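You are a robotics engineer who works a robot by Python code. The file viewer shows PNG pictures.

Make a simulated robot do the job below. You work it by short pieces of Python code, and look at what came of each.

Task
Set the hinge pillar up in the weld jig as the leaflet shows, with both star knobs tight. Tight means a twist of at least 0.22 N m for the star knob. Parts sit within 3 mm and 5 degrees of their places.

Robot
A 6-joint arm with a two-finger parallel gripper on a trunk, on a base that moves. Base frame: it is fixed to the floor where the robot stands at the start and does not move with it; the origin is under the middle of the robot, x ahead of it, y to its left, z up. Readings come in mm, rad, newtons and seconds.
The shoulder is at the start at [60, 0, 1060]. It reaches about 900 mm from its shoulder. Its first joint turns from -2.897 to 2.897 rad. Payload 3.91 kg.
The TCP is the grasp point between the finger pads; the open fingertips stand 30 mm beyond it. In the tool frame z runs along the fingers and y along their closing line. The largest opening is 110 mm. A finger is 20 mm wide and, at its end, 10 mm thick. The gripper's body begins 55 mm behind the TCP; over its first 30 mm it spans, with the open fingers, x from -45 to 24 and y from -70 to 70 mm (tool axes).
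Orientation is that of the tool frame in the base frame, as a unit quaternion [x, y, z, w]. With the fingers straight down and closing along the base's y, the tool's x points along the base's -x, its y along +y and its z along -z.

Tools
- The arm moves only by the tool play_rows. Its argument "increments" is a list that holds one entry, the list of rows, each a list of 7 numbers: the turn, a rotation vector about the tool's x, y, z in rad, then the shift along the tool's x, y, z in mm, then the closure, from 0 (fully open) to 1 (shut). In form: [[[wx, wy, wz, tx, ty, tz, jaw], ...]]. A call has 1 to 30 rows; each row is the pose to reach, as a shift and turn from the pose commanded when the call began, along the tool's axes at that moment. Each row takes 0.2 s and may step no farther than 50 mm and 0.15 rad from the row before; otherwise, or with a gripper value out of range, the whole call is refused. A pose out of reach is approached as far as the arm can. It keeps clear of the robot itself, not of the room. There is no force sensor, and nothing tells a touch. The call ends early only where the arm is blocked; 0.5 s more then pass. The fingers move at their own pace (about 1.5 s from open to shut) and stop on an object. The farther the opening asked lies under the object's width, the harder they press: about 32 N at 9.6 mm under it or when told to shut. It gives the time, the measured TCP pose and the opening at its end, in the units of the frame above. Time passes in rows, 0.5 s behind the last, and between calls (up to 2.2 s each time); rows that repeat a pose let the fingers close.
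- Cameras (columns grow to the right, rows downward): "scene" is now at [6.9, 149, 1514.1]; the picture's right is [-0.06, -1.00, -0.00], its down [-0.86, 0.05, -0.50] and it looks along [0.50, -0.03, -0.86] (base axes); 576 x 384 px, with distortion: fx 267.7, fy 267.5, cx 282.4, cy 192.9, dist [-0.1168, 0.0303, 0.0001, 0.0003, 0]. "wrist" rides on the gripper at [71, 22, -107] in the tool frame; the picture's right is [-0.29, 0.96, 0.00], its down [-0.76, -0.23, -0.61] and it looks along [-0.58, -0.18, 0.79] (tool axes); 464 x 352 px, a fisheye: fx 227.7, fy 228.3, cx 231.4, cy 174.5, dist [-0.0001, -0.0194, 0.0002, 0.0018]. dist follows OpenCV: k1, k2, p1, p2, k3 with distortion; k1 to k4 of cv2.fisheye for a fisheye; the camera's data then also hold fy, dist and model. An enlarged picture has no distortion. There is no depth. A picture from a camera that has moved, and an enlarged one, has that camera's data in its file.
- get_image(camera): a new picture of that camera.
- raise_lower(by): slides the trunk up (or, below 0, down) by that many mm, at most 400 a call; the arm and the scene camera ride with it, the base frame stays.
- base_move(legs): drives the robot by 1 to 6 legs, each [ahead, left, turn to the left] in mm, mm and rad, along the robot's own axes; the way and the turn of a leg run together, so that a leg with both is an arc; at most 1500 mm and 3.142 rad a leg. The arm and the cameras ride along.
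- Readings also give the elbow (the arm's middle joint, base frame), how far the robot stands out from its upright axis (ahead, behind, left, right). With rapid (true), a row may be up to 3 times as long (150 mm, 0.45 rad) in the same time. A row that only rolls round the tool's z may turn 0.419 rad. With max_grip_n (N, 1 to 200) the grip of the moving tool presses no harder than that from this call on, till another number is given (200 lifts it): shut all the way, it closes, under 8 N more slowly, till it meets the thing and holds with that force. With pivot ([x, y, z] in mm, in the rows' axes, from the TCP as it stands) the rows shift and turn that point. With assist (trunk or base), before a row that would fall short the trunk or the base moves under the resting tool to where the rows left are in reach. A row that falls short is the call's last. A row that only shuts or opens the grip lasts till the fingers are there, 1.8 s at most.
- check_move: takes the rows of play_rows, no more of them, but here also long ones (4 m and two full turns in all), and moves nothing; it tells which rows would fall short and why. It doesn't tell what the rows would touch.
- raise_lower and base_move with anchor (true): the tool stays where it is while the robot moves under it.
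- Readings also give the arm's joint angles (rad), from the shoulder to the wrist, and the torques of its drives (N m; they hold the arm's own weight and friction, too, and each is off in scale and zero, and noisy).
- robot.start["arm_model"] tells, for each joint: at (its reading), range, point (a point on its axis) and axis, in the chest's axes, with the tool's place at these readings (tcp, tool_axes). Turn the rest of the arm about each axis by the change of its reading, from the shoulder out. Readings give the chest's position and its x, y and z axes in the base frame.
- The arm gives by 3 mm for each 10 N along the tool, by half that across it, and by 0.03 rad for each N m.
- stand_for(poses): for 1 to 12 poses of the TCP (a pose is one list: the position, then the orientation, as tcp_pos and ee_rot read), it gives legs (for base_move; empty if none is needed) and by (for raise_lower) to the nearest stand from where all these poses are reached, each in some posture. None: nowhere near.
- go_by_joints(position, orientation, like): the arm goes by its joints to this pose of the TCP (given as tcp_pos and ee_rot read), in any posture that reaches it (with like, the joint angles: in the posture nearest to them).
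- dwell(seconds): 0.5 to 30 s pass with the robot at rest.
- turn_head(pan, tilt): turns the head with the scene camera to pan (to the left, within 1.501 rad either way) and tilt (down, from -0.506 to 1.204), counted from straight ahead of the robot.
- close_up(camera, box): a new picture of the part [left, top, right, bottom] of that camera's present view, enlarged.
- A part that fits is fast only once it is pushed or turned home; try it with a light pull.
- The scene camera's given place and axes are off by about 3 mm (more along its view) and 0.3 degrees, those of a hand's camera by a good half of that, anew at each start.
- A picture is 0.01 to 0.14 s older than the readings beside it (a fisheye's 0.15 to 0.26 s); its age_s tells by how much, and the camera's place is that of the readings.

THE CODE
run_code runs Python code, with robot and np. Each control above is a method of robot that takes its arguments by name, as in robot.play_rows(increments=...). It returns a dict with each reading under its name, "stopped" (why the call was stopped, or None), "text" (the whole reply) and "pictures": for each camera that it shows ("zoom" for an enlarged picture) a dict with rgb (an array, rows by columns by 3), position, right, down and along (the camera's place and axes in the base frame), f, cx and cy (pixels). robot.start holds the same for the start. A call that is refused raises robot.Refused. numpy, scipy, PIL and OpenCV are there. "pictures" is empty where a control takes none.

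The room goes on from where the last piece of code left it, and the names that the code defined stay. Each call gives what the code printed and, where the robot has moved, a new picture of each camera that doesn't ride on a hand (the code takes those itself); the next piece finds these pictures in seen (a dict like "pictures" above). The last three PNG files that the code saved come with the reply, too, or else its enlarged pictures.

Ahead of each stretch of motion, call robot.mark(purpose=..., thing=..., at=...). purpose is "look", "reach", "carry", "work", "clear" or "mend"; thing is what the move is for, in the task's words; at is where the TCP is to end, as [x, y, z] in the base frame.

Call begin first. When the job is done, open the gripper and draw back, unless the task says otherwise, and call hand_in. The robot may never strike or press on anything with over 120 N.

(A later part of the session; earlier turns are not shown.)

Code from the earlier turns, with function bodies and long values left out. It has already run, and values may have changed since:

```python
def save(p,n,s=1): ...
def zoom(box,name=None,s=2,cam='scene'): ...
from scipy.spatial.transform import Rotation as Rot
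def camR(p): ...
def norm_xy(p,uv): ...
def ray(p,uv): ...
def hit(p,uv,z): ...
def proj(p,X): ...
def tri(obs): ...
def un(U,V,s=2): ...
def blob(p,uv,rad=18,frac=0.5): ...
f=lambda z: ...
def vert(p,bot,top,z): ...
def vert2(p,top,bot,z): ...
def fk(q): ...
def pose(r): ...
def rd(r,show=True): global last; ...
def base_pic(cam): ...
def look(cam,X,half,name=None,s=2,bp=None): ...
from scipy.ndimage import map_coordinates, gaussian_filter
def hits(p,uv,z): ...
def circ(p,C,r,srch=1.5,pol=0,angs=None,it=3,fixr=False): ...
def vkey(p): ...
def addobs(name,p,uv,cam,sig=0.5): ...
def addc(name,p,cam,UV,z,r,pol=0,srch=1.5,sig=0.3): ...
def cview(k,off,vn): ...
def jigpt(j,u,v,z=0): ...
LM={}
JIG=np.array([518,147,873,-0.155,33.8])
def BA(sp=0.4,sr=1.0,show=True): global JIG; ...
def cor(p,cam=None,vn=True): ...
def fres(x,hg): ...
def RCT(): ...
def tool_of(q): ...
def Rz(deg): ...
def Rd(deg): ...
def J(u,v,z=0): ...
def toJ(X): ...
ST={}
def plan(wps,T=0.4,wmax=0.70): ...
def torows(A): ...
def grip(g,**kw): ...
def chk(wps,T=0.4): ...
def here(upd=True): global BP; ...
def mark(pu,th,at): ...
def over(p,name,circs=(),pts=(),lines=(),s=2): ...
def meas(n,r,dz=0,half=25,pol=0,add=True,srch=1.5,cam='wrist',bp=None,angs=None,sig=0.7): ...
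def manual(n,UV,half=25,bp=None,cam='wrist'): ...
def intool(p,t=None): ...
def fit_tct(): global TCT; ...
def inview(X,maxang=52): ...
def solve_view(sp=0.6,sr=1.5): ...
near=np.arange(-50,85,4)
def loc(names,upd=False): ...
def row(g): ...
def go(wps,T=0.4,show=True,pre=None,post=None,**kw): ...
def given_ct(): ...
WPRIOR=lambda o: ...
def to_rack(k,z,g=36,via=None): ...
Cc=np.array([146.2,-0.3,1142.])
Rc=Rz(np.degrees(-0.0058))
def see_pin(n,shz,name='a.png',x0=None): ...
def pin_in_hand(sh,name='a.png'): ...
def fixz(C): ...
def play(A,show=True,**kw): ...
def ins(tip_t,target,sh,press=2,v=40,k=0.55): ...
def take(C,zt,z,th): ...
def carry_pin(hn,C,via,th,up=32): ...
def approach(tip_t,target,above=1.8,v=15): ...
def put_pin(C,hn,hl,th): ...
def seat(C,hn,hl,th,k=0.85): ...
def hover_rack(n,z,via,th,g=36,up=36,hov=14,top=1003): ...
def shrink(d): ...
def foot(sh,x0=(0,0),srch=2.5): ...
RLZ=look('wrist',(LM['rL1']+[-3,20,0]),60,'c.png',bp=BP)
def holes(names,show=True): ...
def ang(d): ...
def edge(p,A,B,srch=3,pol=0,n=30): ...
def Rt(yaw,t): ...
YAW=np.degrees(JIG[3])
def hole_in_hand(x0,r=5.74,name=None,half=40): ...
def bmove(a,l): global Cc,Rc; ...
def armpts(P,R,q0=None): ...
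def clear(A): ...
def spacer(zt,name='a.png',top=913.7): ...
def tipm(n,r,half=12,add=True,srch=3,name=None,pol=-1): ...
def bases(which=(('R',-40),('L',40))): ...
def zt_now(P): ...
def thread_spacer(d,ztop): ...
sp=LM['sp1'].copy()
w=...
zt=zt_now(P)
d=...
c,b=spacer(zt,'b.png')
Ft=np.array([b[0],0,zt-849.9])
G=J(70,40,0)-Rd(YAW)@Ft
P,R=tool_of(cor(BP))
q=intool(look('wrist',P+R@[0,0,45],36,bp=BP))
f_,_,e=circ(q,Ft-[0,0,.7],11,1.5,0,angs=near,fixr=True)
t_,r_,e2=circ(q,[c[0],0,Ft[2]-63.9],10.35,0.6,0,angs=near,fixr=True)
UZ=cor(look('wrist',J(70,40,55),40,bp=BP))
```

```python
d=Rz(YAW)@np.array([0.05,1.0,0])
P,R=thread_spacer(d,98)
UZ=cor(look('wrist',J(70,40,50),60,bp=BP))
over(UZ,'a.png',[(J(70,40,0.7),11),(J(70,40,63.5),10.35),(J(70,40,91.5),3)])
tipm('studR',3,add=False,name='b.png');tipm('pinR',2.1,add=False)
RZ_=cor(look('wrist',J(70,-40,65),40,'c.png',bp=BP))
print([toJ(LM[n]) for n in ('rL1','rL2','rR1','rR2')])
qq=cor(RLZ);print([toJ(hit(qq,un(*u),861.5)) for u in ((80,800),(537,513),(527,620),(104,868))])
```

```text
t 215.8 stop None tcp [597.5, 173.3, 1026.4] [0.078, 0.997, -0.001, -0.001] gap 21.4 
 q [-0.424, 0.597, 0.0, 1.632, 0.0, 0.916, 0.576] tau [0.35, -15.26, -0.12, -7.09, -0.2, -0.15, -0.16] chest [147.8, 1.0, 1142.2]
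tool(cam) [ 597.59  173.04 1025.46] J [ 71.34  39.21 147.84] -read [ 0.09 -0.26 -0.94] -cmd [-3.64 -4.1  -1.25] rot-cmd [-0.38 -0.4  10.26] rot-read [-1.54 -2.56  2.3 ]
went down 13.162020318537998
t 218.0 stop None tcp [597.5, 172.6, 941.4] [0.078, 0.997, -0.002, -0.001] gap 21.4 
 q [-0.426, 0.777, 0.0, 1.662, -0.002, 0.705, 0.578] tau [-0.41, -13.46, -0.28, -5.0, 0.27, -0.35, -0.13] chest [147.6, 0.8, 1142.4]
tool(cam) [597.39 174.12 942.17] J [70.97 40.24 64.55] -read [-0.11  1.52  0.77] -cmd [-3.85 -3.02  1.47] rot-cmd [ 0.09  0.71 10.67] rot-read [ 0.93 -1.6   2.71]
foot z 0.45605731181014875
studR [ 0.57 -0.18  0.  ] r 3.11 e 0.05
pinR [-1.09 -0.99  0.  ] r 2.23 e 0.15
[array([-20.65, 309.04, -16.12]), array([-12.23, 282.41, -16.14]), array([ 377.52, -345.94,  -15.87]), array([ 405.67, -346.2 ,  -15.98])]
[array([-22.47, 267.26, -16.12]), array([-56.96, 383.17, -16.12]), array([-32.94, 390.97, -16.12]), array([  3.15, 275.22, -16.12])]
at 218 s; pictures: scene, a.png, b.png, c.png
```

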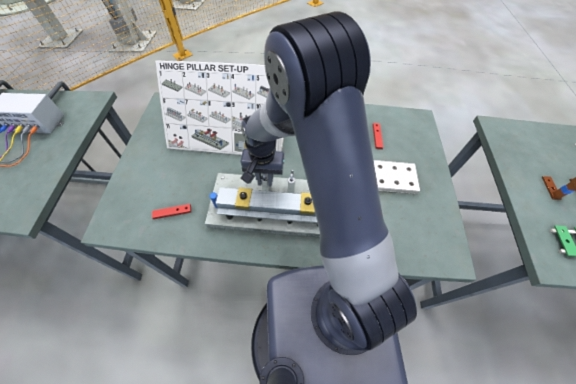

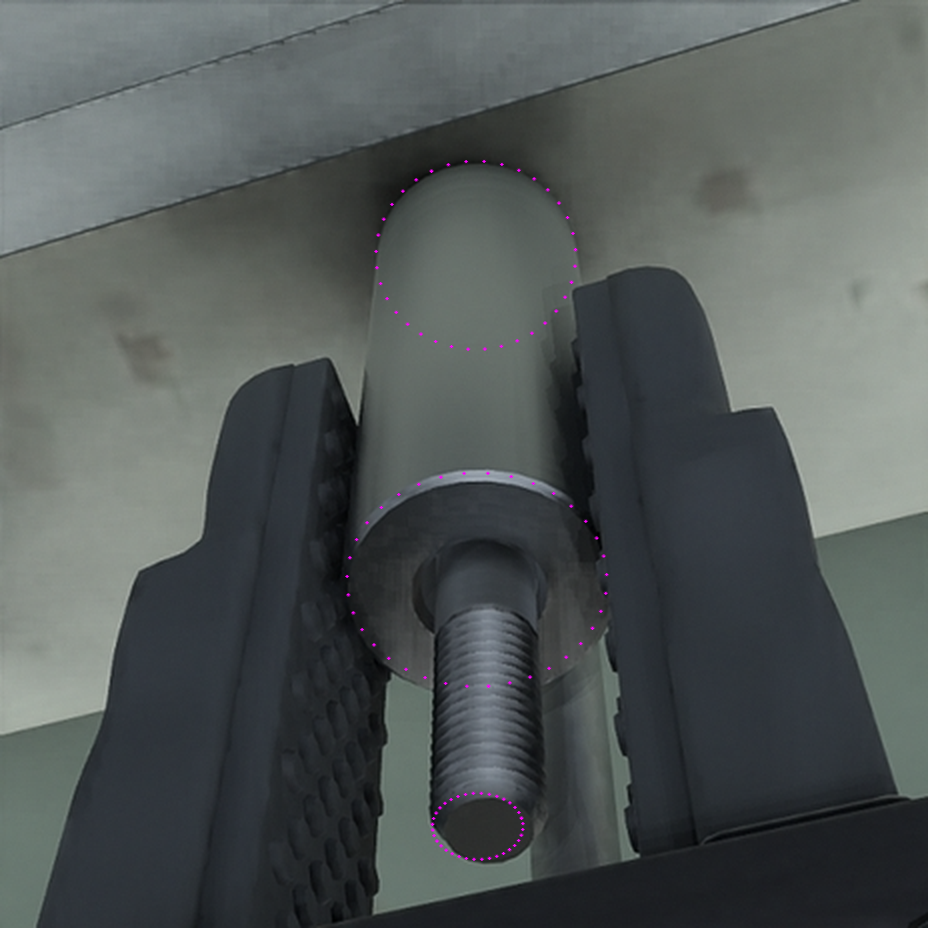

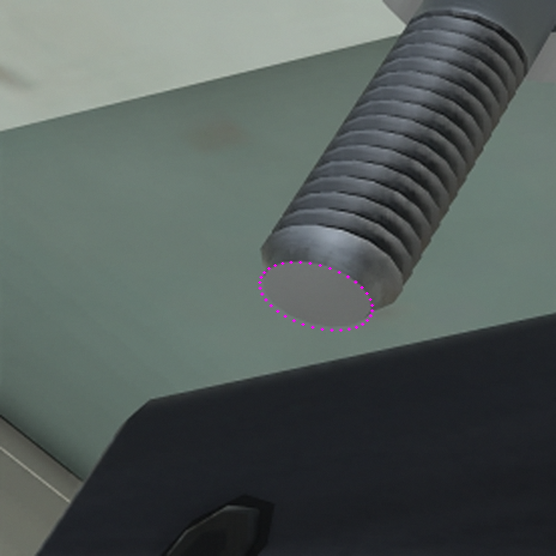

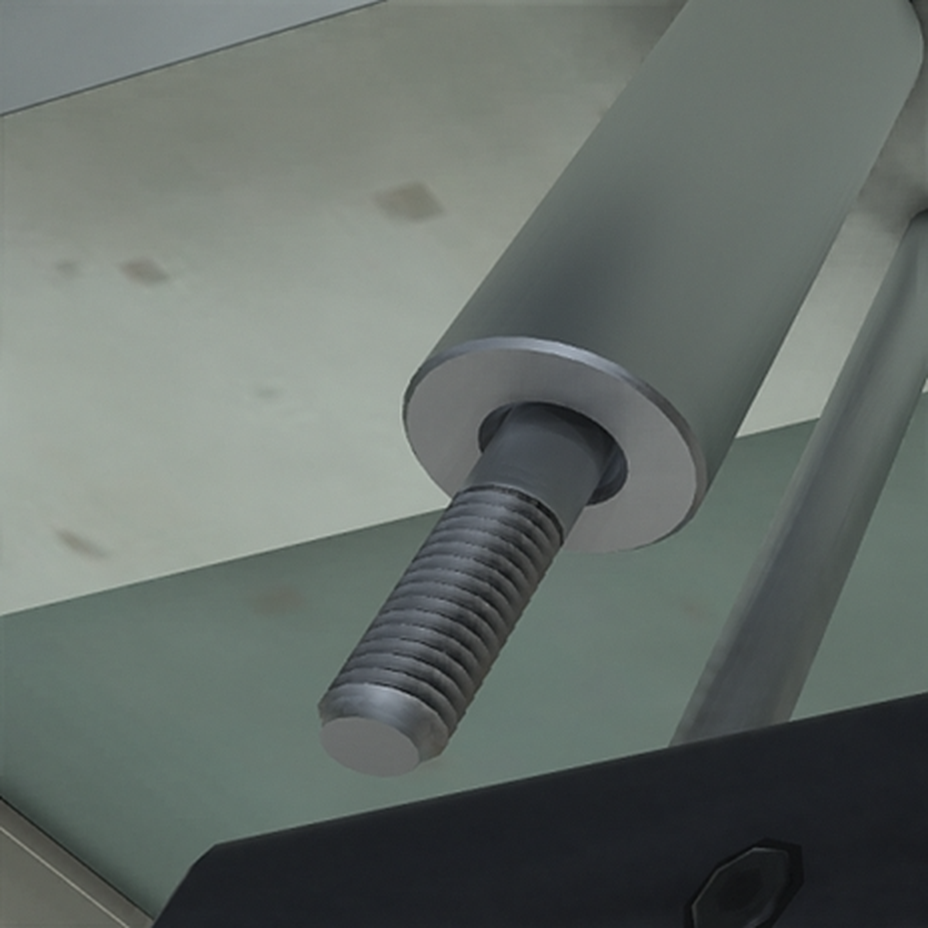

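```python
ys=ang(LM['rL2']-LM['rL1']);us=Rz(ys)[:,0];cs_=LM['rL1']-20*us;print(ys,cs_)
ST['bp']=np.array([-3.8,-2.0,-1.8]);ST['bR']=Rot.from_rotvec([0.0015,0.001,0.009]).as_matrix()
w=[dict(d=[0,0,76],v=130),dict(p=J(10,240,135),R=Rd(ys+18),g=44),dict(p=[cs_[0],cs_[1]-4,945],R=Rd(ys)),dict(p=[cs_[0],cs_[1],925],v=120),dict(p=[cs_[0],cs_[1],897],v=80)]
clear(plan(w));mark('reach','red clamp strap',[cs_[0],cs_[1],881.6])
go(w,pre=38)
P,R=here(False);zt=zt_now(P);print(zt,'tilt',Rot.from_matrix(R@Rd(ys).T).as_rotvec()*1e3)
def strap(z,name='a.png',x0=-20,y0=0,srch=3):
    P,R=tool_of(cor(BP));q=intool(look('wrist',P+R@[18,0,z],85,bp=BP));q2=intool(look('wrist',P+R@[x0,y0,z],20,bp=BP))
    c,r,e=circ(q2,[x0,y0,z],4.75,srch,1);c,r,e=circ(q2,c,r,0.6,1)
    es=[edge(q,[18,c[1]+y,z],[54,c[1]+y,z],1.5) for y in (-13,13)];n=edge(q,[c[0]+80,c[1]-9,z],[c[0]+80,c[1]+9,z],2.5)
    yaw=np.mean([ang(B-A) for A,B,_ in es])
    print('hole',c,'r %.2f e %.2f'%(r,e),'edges',[(np.round(A[1],2),np.round(B[1],2),round(e_,2)) for A,B,e_ in es],'nose',n[0][0],n[1][0],'yaw in tool %.2f'%yaw)
    over(q,name,[(c,r)],lines=[x[:2] for x in es]+[n[:2]],s=1.8);return c,yaw,es
c,yw,es=strap(zt-861.5)
```

```text
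-81.3744200922051 [545.61 473.66 861.5 ]
rows 17 arm axis to leaflet 222, hand to leaflet 147, min elbow 0.99 end q [-0.96  1.16  0.    0.99 -0.    0.99  2.38]
t 222.2 stop None tcp [543.8, 473.7, 898.4] [0.653, 0.757, 0.0, -0.002] gap 43.6 
 q [-0.956, 1.147, 0.0, 1.025, 0.005, 0.969, 2.372] tau [0.91, -22.03, -0.12, -7.14, -0.1, -0.16, -0.22] chest [147.2, 0.3, 1142.9]
tool(cam) [542.44 473.07 898.63] J [-29.71 327.03  21.01] -read [-1.36 -0.63  0.23] -cmd [-6.96 -2.59 -0.17] rot-cmd [0.72 5.13 4.44] rot-read [-3.41  1.11 -1.26]
898.6428314780632 tilt [-0.8   4.13 -4.56]
hole [-19.18   2.13  37.14] r 6.67 e 0.20 edges [(np.float64(-9.37), np.float64(-9.37), 0.0), (np.float64(16.63), np.float64(16.62), 0.0)] nose 63.30494419699173 63.32955189696731 yaw in tool -0.00
at 222 s; pictures: scene, a.png
```

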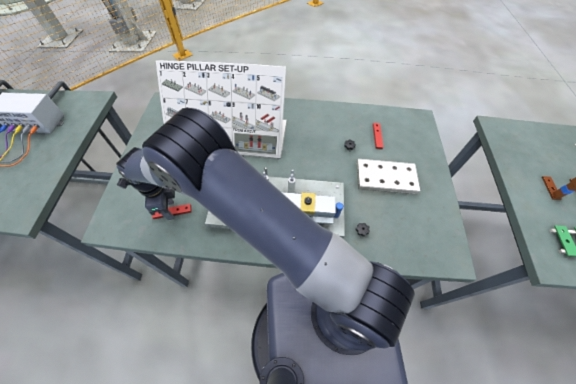

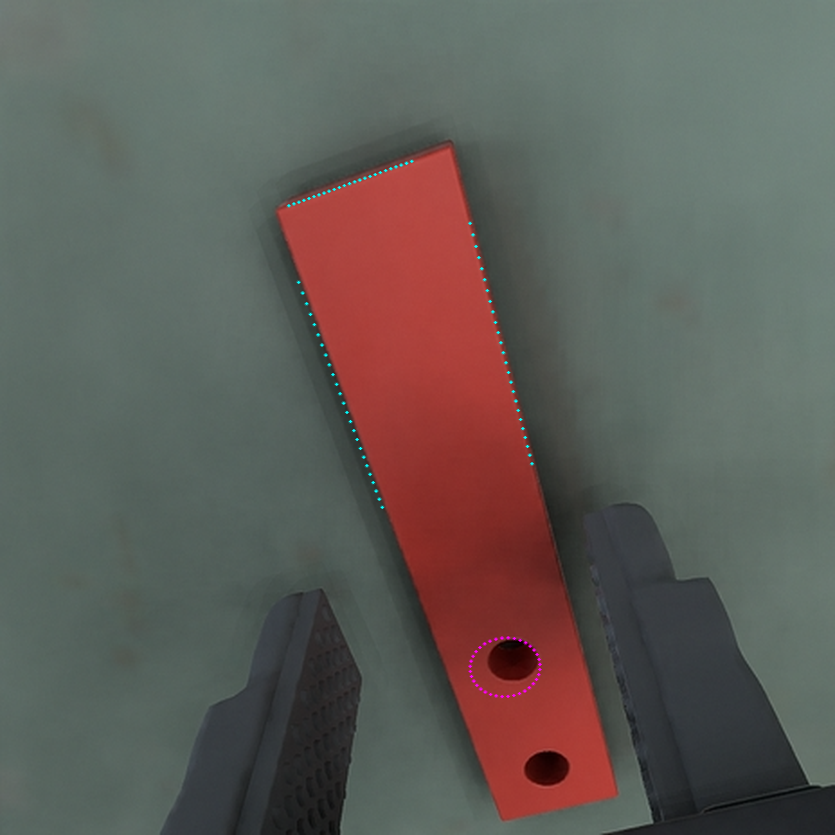

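```python
def findhole(q,X,r,rng=6):
    g=gaussian_filter(q['rgb'][...,0].astype(float),1);best=None
    th=np.radians(np.arange(0,360,20));D=np.c_[np.cos(th),np.sin(th),0*th]
    for dx in np.arange(-rng,rng+.1,0.75):
        for dy in np.arange(-rng,rng+.1,0.75):
            C=np.array(X,float)+[dx,dy,0];a=proj(q,C+D*(r-.9));b=proj(q,C+D*(r+.9))
            sc=np.minimum(map_coordinates(g,b.T[::-1],order=1)-map_coordinates(g,a.T[::-1],order=1),60).mean()
            if best is None or sc>best[0]:best=(sc,C)
    return best[1]
def strap(z,name='a.png',x0=-20,y0=0,rng=6):
    P,R=tool_of(cor(BP));q=intool(look('wrist',P+R@[18,0,z],85,bp=BP));q2=intool(look('wrist',P+R@[x0,y0,z],24,bp=BP))
    c,r,e=circ(q2,findhole(q2,[x0,y0,z],4.7,rng),4.7,0.9,1)
    es=[edge(q,[18,c[1]+y,z],[54,c[1]+y,z],1.5) for y in (-12.5,12.5)];n=edge(q,[c[0]+80,c[1]-9,z],[c[0]+80,c[1]+9,z],1.5)
    mid=np.mean([(A+B)/2 for A,B,_ in es],0);yaw=np.mean([ang(B-A) for A,B,_ in es])
    print('hole',c,'r %.2f e %.2f'%(r,e),'edges',[(round(float(A[1]),2),round(float(B[1]),2),round(e_,2)) for A,B,e_ in es],'nose %.1f %.1f'%(n[0][0],n[1][0]),'yaw in tool %.2f'%yaw,'by hole %.2f'%ang(mid-c))
    over(q,name,[(c,r)],lines=[x[:2] for x in es]+[n[:2]],s=1.8);return c,yaw,es
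c,yw,es=strap(zt-861.5)
d=R@np.array([c[0]+20,c[1],0]);print(d);assert np.linalg.norm(d)<8 and abs(yw)<3
go([dict(d=[d[0]*.9,d[1]*.9,-4],v=30),dict(d=[0,0,881.6-zt+4],v=45)],T=0.3,post=0)
P,R=here(False);zt=zt_now(P);print(zt,'tilt',Rot.from_matrix(R@Rd(ys).T).as_rotvec()*1e3)
c,yw,es=strap(zt-861.5,'b.png')
```

```text
hole [-18.19   3.98  37.14] r 4.71 e 0.04 edges [(-8.84, -8.88, 0.02), (16.97, 16.56, 0.06)] nose 63.3 63.3 yaw in tool -0.36 by hole -0.03
[ 3.67  2.37 -0.02]
t 224.0 stop None tcp [546.3, 475.4, 880.5] [0.654, 0.757, -0.001, 0.0] gap 25.6 
 q [-0.958, 1.187, 0.0, 0.998, 0.0, 0.955, 2.375] tau [1.6, -21.96, -0.19, -7.55, -0.23, -0.11, -0.2] chest [147.1, 0.3, 1142.9]
tool(cam) [545.91 474.84 880.81] J [-26.57 329.32   3.19] -read [-0.39 -0.56  0.31] -cmd [-6.8  -2.95 -0.95] rot-cmd [-1.23  0.02  6.02] rot-read [-1.22 -2.29  1.83]
881.311511273409 tilt [-2.73 -0.99 -2.98]
hole [-21.3    0.09  19.81] r 4.72 e 0.04 edges [(-12.8, -12.79, 0.01), (12.78, 12.76, 0.03)] nose 60.2 60.2 yaw in tool -0.01 by hole -0.10
at 224 s; pictures: scene, a.png, b.png
```

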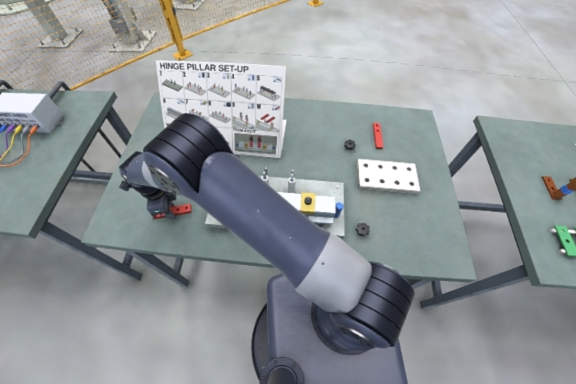

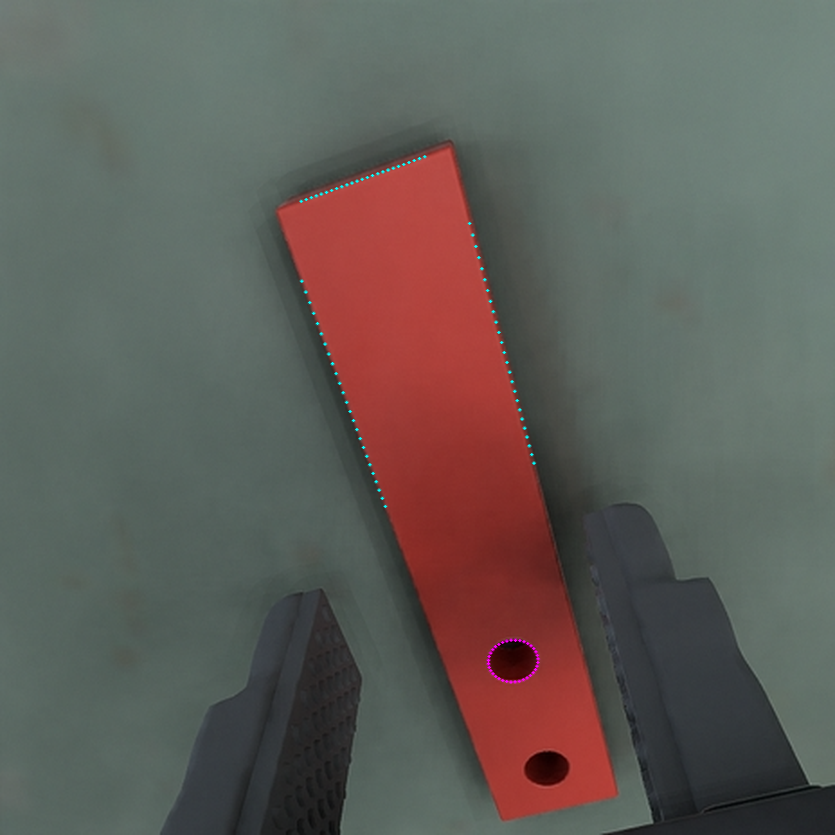

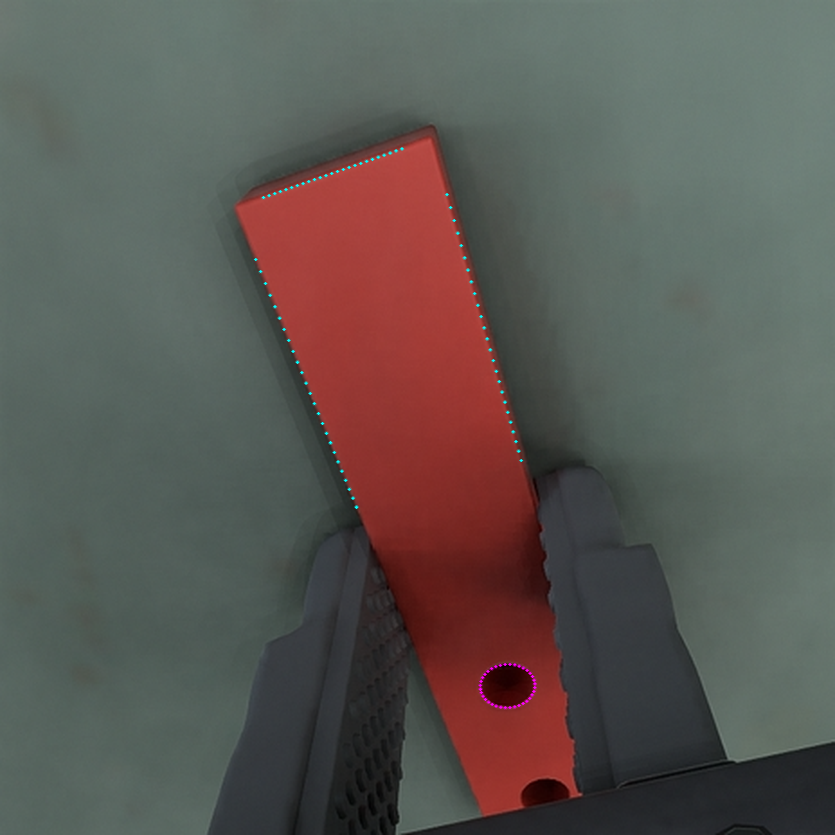

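```python
Hs=np.array([-21.55,0,32.0]);G=J(70,40,0)-Rd(YAW)@Hs
ST['bp']=np.array([-4.5,-3.3,-0.8]);ST['bR']=Rot.from_rotvec([0.0005,0.001,0.0085]).as_matrix()
w=[dict(d=[0,0,30],v=90),dict(p=J(-15,290,140),R=Rd(ys+14)),dict(p=G+Rz(YAW)@[-3,12,116],R=Rd(YAW)),dict(p=G+[0,0,108],v=70),dict(p=G+[0,0,95.5],v=40)]
clear(plan(w));mark('carry','red clamp strap',G+[0,0,64])
go(w)
P,R=here(False);print('tilt',Rot.from_matrix(R@Rd(YAW).T).as_rotvec()*1e3)
c,yw,es=strap(20.15,'b.png',x0=-21.5,rng=1.5);save(BP,'a.png',2)
tipm('studR',3);tipm('pinR',2.1);tipm('kn1',4.36,pol=1)
SJ=cor(look('scene',J(60,20,90),22,'c.png'))
```

```text
rows 17 arm axis to leaflet 271, hand to leaflet 173, min elbow 0.97 end q [-0.46  0.61  0.    1.7  -0.    0.84  0.62]
t 227.8 stop None tcp [575.9, 175.8, 1005.0] [0.081, 0.997, 0.002, -0.001] gap 25.6 
 q [-0.454, 0.602, 0.0, 1.71, 0.002, 0.829, 0.607] tau [0.61, -14.87, 0.03, -7.17, -0.06, 0.03, -0.15] chest [146.7, 0.6, 1142.7]
tool(cam) [ 575.63  178.01 1005.4 ] J [ 48.87  40.7  127.78] -read [-0.27  2.21  0.4 ] -cmd [-3.97 -2.67 -0.52] rot-cmd [ 0.57 -0.18  2.75] rot-read [-4.08 -2.85  0.76]
tilt [ 0.07 -1.18 -5.75]
hole [-21.69   0.06  20.15] r 4.79 e 0.04 edges [(-12.88, -12.91, 0.02), (12.99, 13.75, 0.13)] nose 59.6 59.6 yaw in tool 0.58 by hole 0.17
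studR [1.13 1.05 0.  ] r 2.97 e 0.01
pinR [1.52 1.63 0.  ] r 2.26 e 0.11
kn1 [0.86 1.4  0.  ] r 4.38 e 0.02
at 228 s; pictures: scene, b.png, a.png, c.png
```

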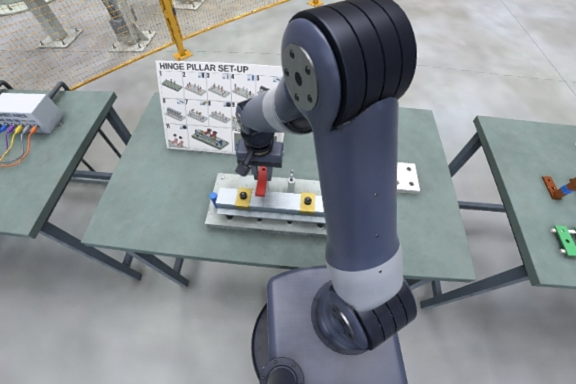

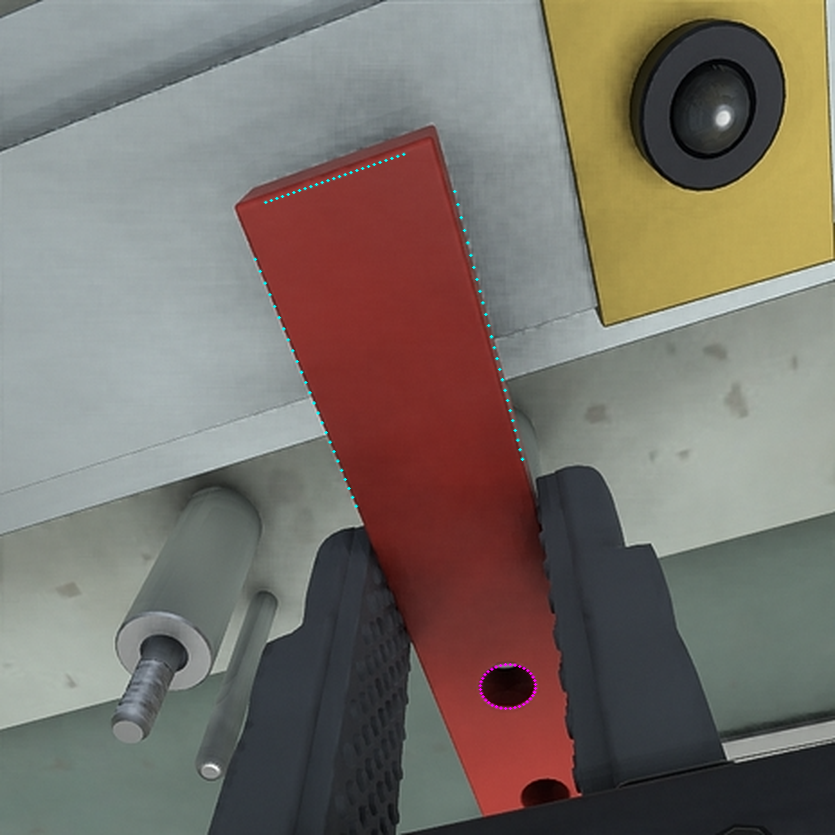

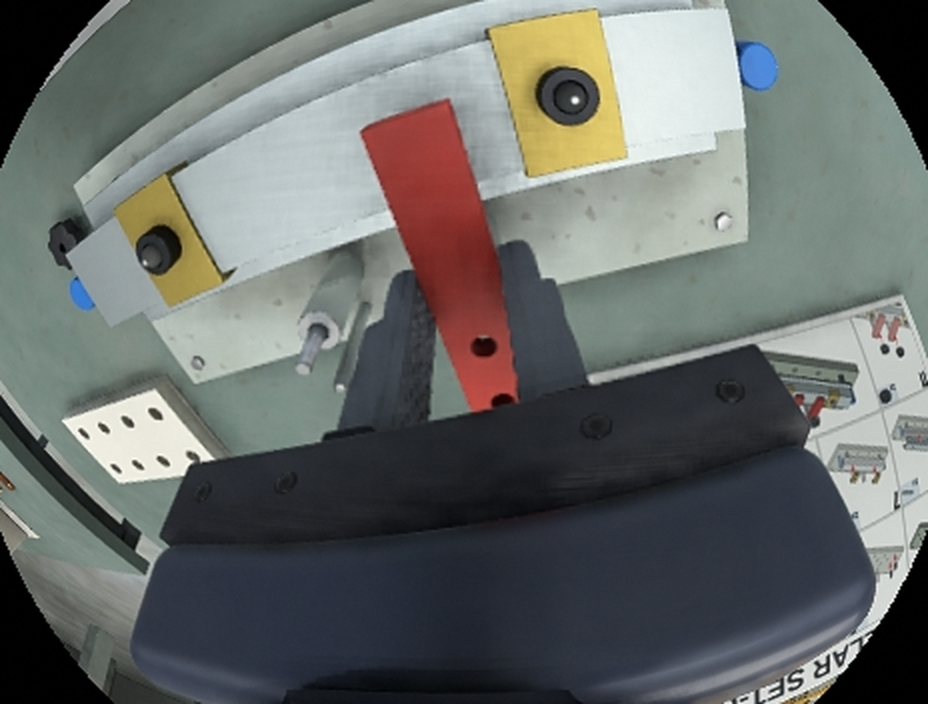

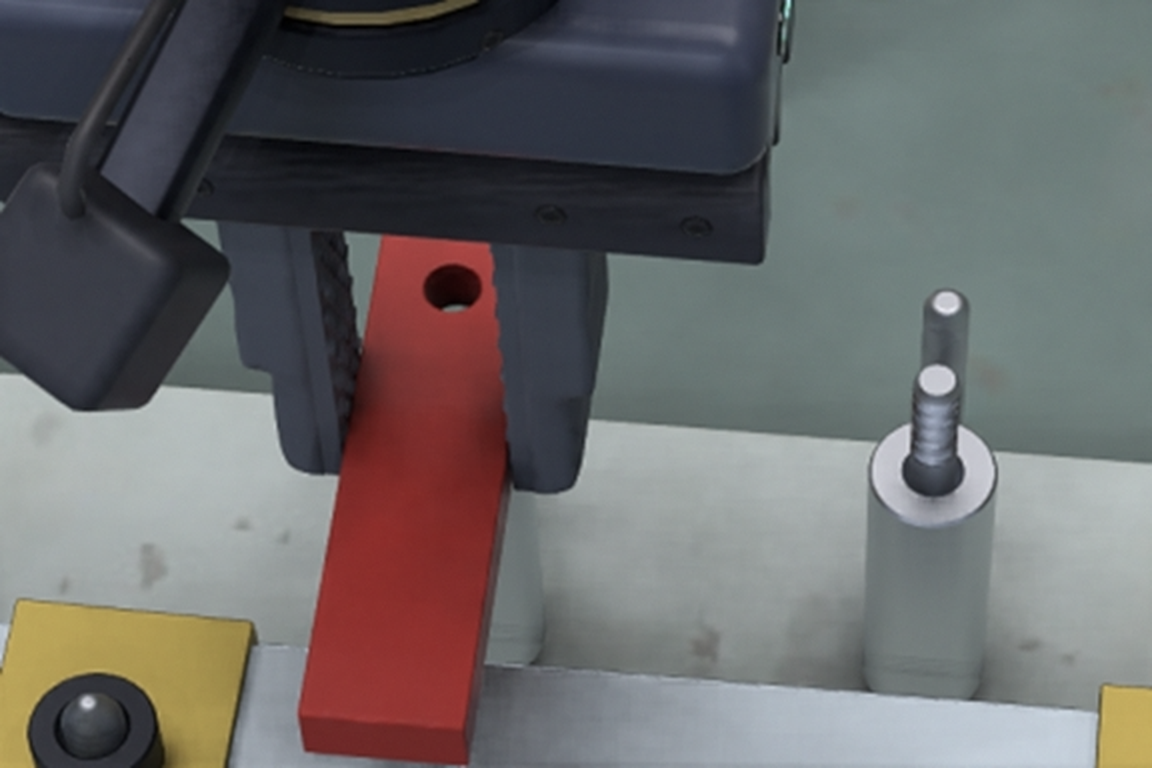

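```python
solve_view();P,R=tool_of(cor(BP));print('tool',toJ(P),'tilt',Rot.from_matrix(R@Rd(YAW).T).as_rotvec()*1e3)
hb=P+R@Hs;print('hole bottom',toJ(hb),'end hole',toJ(P+R@(Hs+[-28,0,0])))
for v in (90,-90):
    q=cor(look('wrist',J(0,v,77.5),24,bp=BP));C,r,e=circ(q,J(0,v,77.6),6.15,1.5,1);print('bush',toJ(C),r,e)
zt_=toJ(P)[2]-20.15
C,r,e=circ(SJ,hit(SJ,un(453,287),JIG[2]+zt_),4.72,1,1);S_,r2,e2=circ(SJ,hit(SJ,un(937,379),JIG[2]+91.5),3,0.8,-1);T_,r3,e3=circ(SJ,hit(SJ,un(946,301),JIG[2]+75),2.1,0.8,-1)
print('scene',toJ(C),r,e,toJ(S_),r2,toJ(T_),'hole - studR',toJ(C)-toJ(S_))
```

```text
view [-0.89 -1.07 -0.22 -0.74  0.35  0.14] rms 0.42 2
tool [ 48.13  39.44 127.55] tilt [-0.67 -0.83 -5.61]
hole bottom [69.71 39.31 95.57] end hole [97.71 39.16 95.6 ]
bush [-0.29 90.68 77.6 ] 6.188858523883433 0.007549001737715777
bush [ -0.23 -90.91  77.6 ] 6.201454364811577 0.028580400814739004
scene [ 69.87  39.09 107.4 ] 4.698484125978003 0.023876974082780666 [ 70.15 -40.03  91.5 ] 2.981484254621621 [ 97.3  -40.04  75.  ] hole - studR [-0.29 79.12 15.9 ]
at 228 s; pictures: 630_zoom.png, 631_zoom.png
```

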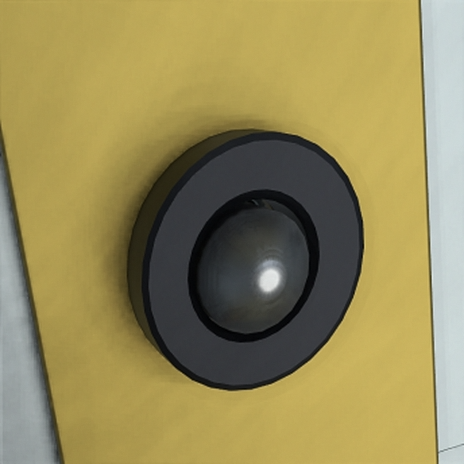

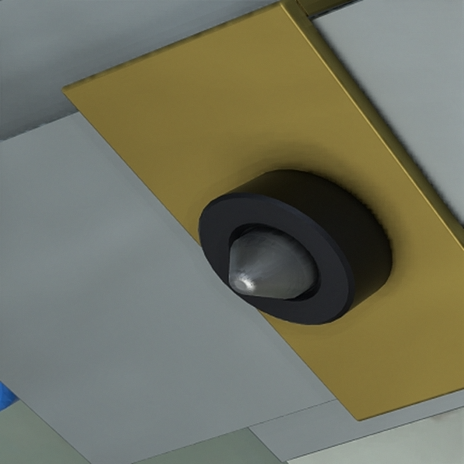

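```python
def thread_strap(d,P,zh):
    z0=zt_now(P);mark('carry','red clamp strap',P+[d[0],d[1],-31.5])
    go([dict(d=[d[0],d[1],-2],v=10),dict(d=[0,0,-8],v=18)],T=0.3)
    P1,R1=here(False);z1=zt_now(P1);print('went down',z0-z1);assert z0-z1>8
    c,yw,es=strap(zh,'b.png',x0=c0[0],rng=1.5);assert abs(c[0]-c0[0])<1.0
    go([dict(d=[0,0,-(z1-JIG[2]-32-63.6)-1.5],v=28)],T=0.3)
    P1,R1=here(False);print('strap bottom z',zt_now(P1)-JIG[2]-32)
    strap(zh,'a.png',x0=c0[0],rng=1.5)
    return P1,R1
c0=c.copy()
P,R=thread_strap(Rz(YAW)@np.array([0.15,0.75,0]),P,20.15)
SJ=cor(look('scene',J(60,20,70),22,'c.png'))
```

```text
t 229.1 stop None tcp [575.8, 178.4, 995.1] [0.081, 0.997, 0.001, -0.001] gap 25.6 
 q [-0.456, 0.623, 0.0, 1.714, 0.003, 0.805, 0.609] tau [1.14, -15.52, -0.09, -6.82, -0.06, -0.12, -0.21] chest [146.7, 0.6, 1142.7]
tool(cam) [577.33 178.53 993.96] J [ 50.47  41.48 116.34] -read [ 1.53  0.13 -1.14] -cmd [-2.54 -2.86 -1.96] rot-cmd [ 1.98 -0.3   2.31] rot-read [-0.68 -3.13  0.32]
went down 10.201295700467767
hole [-21.64   0.06  20.15] r 4.81 e 0.07 edges [(-12.86, -12.92, 0.02), (12.97, 13.73, 0.11)] nose 59.8 59.9 yaw in tool 0.56 by hole 0.17
t 230.6 stop None tcp [574.8, 178.6, 973.1] [0.082, 0.997, 0.0, -0.005] gap 25.7 
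 q [-0.454, 0.674, 0.0, 1.716, 0.009, 0.759, 0.606] tau [-0.46, -13.83, -0.1, -6.49, 0.12, -0.77, -0.12] chest [146.7, 0.1, 1142.6]
tool(cam) [575.2  178.95 973.04] J [48.31 41.57 95.42] -read [ 0.4   0.35 -0.06] -cmd [-4.66 -2.44  0.16] rot-cmd [ 2.71 11.7   1.41] rot-read [1.4  0.74 1.41]
strap bottom z 63.713733070089916
hole [-22.36  -0.2   20.15] r 5.09 e 0.07 edges [(-12.7, -12.16, 0.01), (13.05, 13.98, 0.14)] nose 58.1 58.4 yaw in tool 1.17 by hole 0.72
at 231 s; pictures: scene, b.png, a.png, c.png
```

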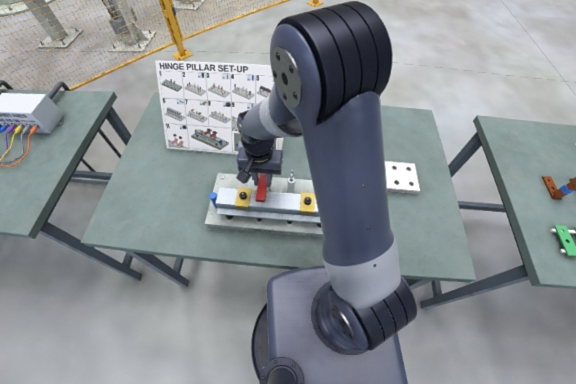

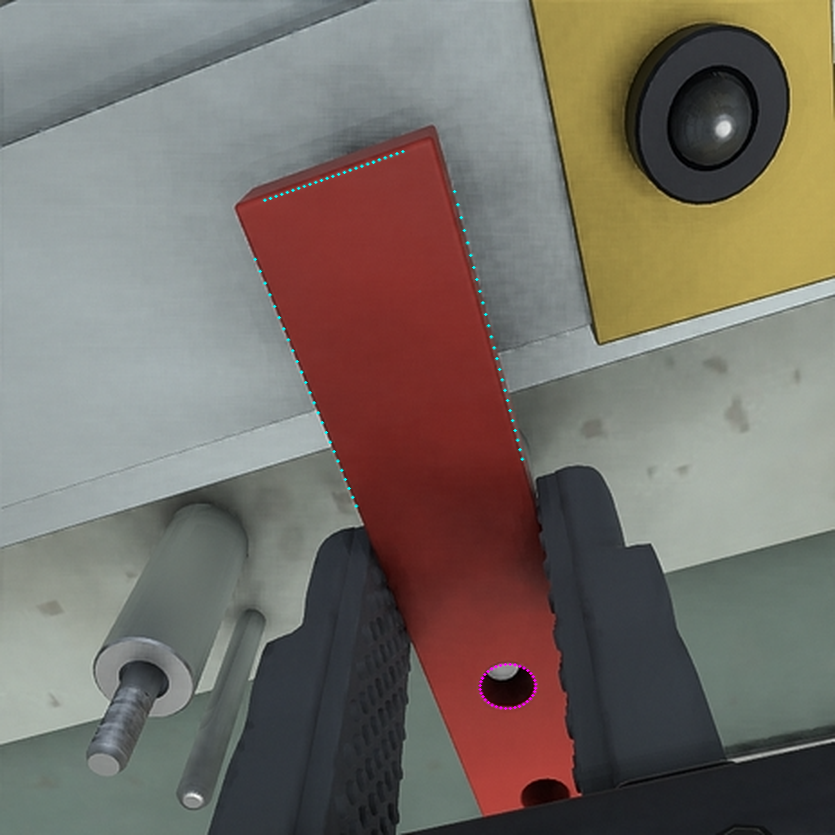

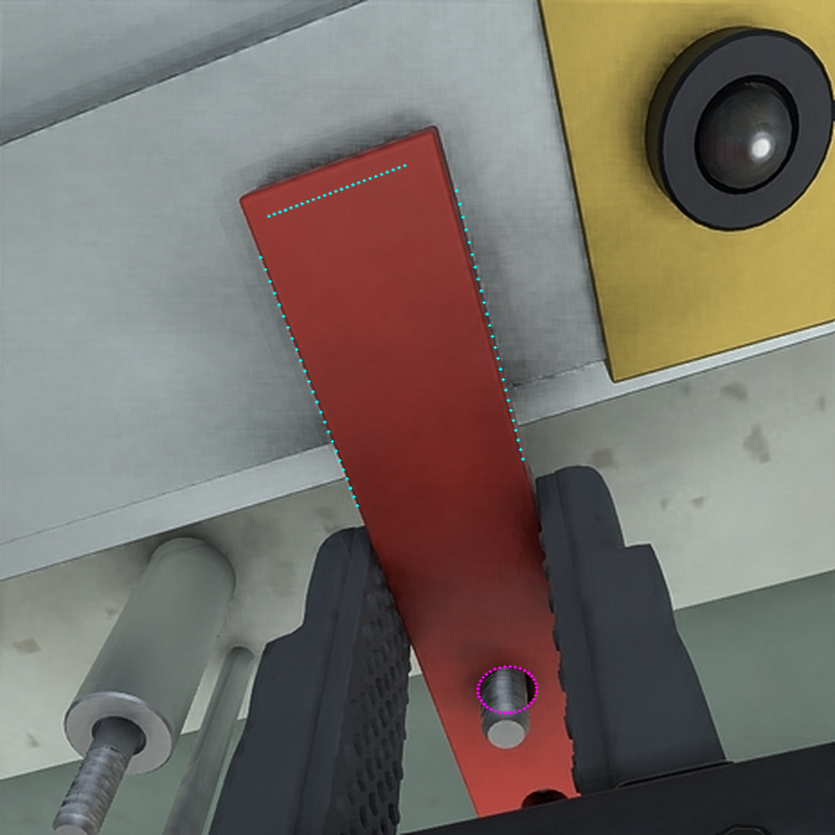

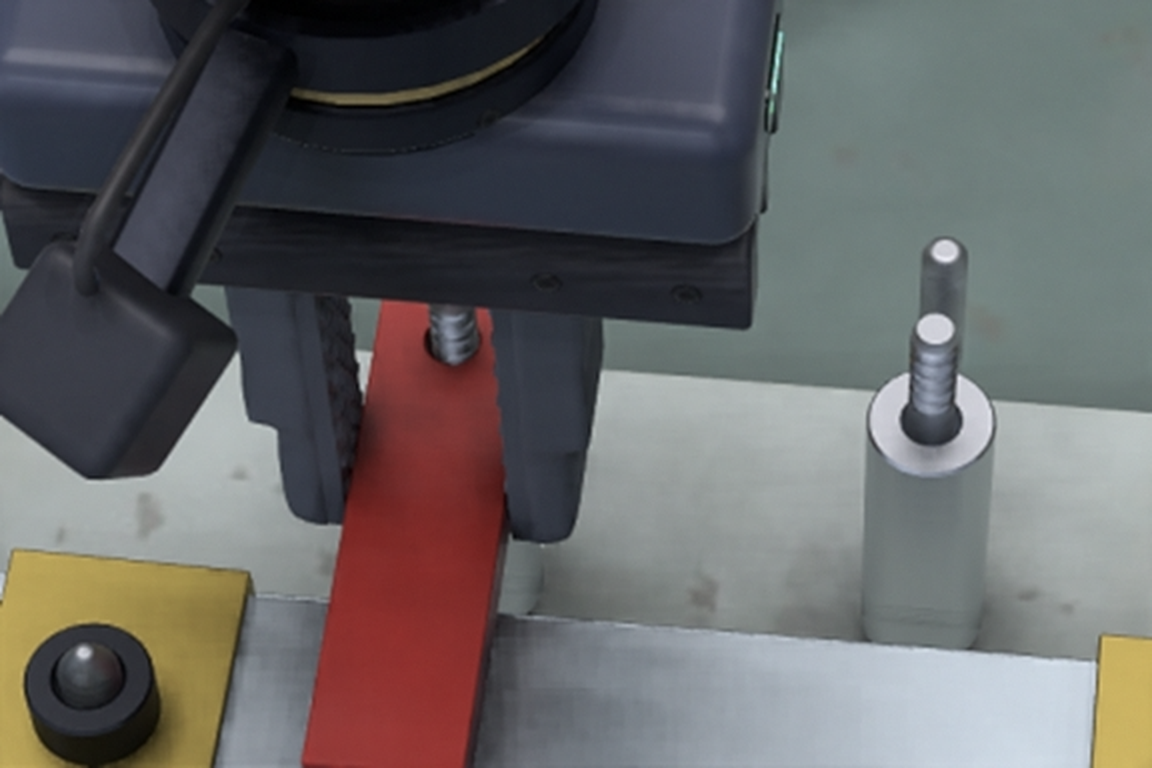

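```python
tipm('studR',3);tipm('studL',3,name='b.png',half=16)
for v,n in ((90,'buL'),(-90,'buR')): LM.setdefault(n,J(-0.2,v,78.6))
q=cor(look('wrist',LM['buL'],24,bp=BP));C,r,e=circ(q,LM['buL'],6.15,2,1);print('bush',toJ(C),r,e)
solve_view();P,R=tool_of(cor(BP));print('tool',toJ(P))
q=cor(look('wrist',J(80,40,80),24,bp=BP));over(q,'a.png',[(J(70,40,75.8),4.72),(J(70,40,91.5),3),(J(98,40,75.8),4.72),(J(70,40,80),4.72)])
q=cor(look('wrist',J(-10,40,76),30,bp=BP));over(q,'c.png',lines=[(J(-11.5,27.2,75.8),J(-11.5,52.8,75.8)),(J(-11.5,27.2,75.8),J(20,27.2,75.8)),(J(-11.5,52.8,75.8),J(20,52.8,75.8))])
```

```text
studR [ 1.6  -0.34  0.  ] r 3.07 e 0.22
studL [-2.51  1.78  0.  ] r 2.88 e 0.01
bush [-1.5  90.03 78.6 ] 5.997492009427355 0.006441084064029656
view [ 1.16 -1.15  1.38 -0.81 -1.16 -0.27] rms 0.38 1
tool [49.76 40.53 96.9 ]
at 231 s; pictures: b.png, a.png, c.png
```

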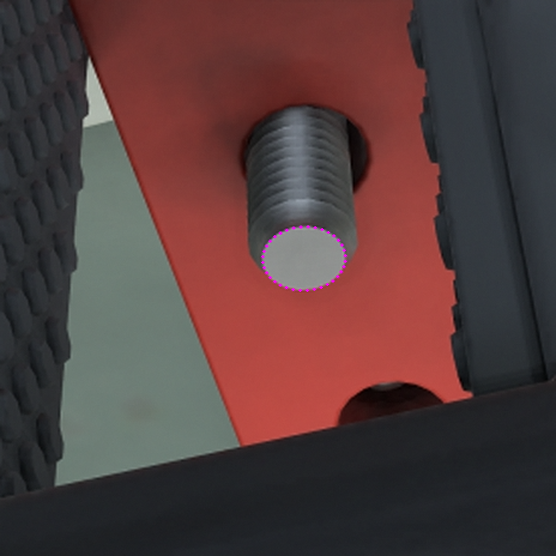

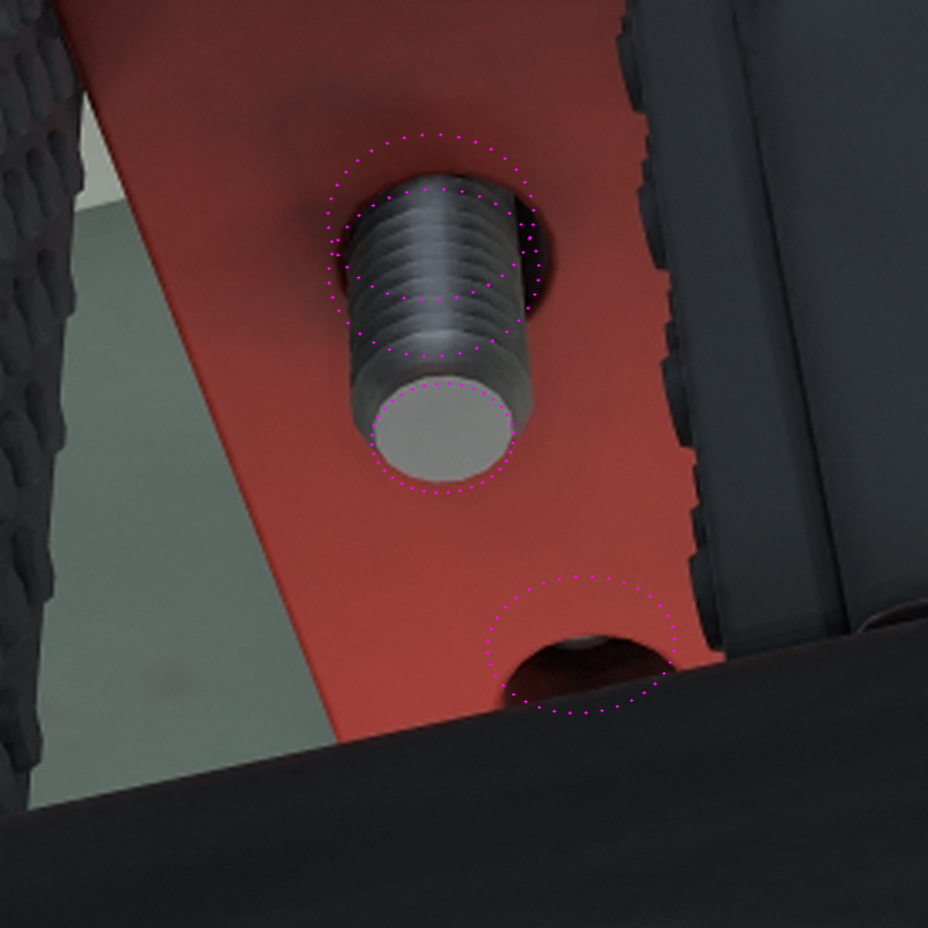

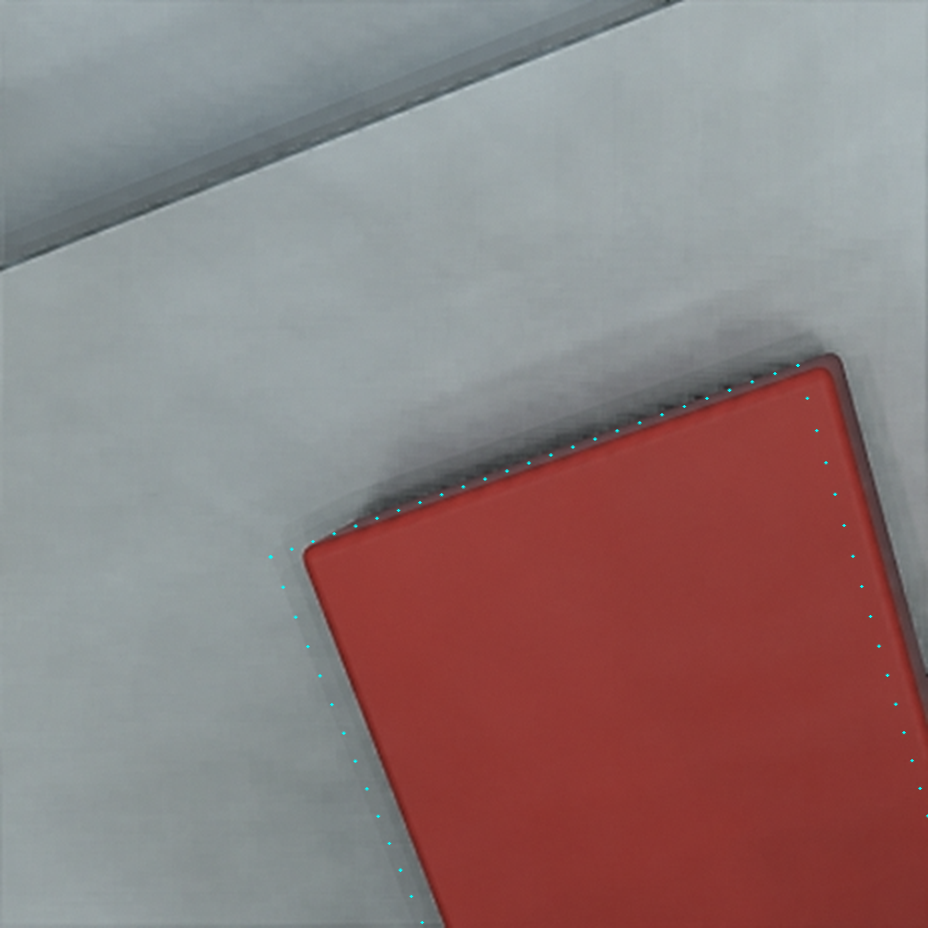

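```python
mark('clear','red clamp strap',P)
grip(40)
P,R=here(False);tipm('studL',3,half=16);solve_view();P,R=tool_of(cor(BP));print('tool',toJ(P))
q=cor(look('wrist',J(80,40,80),24,bp=BP));over(q,'a.png',[(J(70,40,75.8),4.72),(J(70,40,91.3),3),(J(98,40,75.8),4.72)])
SJ=cor(look('scene',J(50,20,70),22,'c.png'))
```

```text
t 231.2 stop None tcp [575.8, 179.5, 971.1] [0.077, 0.997, 0.001, -0.002] gap 39.9 
 q [-0.457, 0.679, 0.0, 1.721, 0.003, 0.744, 0.604] tau [0.71, -15.12, -0.17, -5.67, -0.21, -0.13, -0.16] chest [146.5, 0.6, 1142.6]
tool(cam) [575.28 179.72 970.51] J [48.26 42.35 92.89] -read [-0.52  0.22 -0.59] -cmd [-4.58 -1.67 -2.37] rot-cmd [1.59 2.11 8.83] rot-read [-1.22 -2.72 -1.13]
studL [-0.62  0.04  0.  ] r 2.99 e 0.02
view [ 0.33  0.05  0.25 -0.02 -0.35  0.1 ] rms 0.10 1
tool [48.62 42.46 93.16]
at 231 s; pictures: scene, a.png, c.png
```

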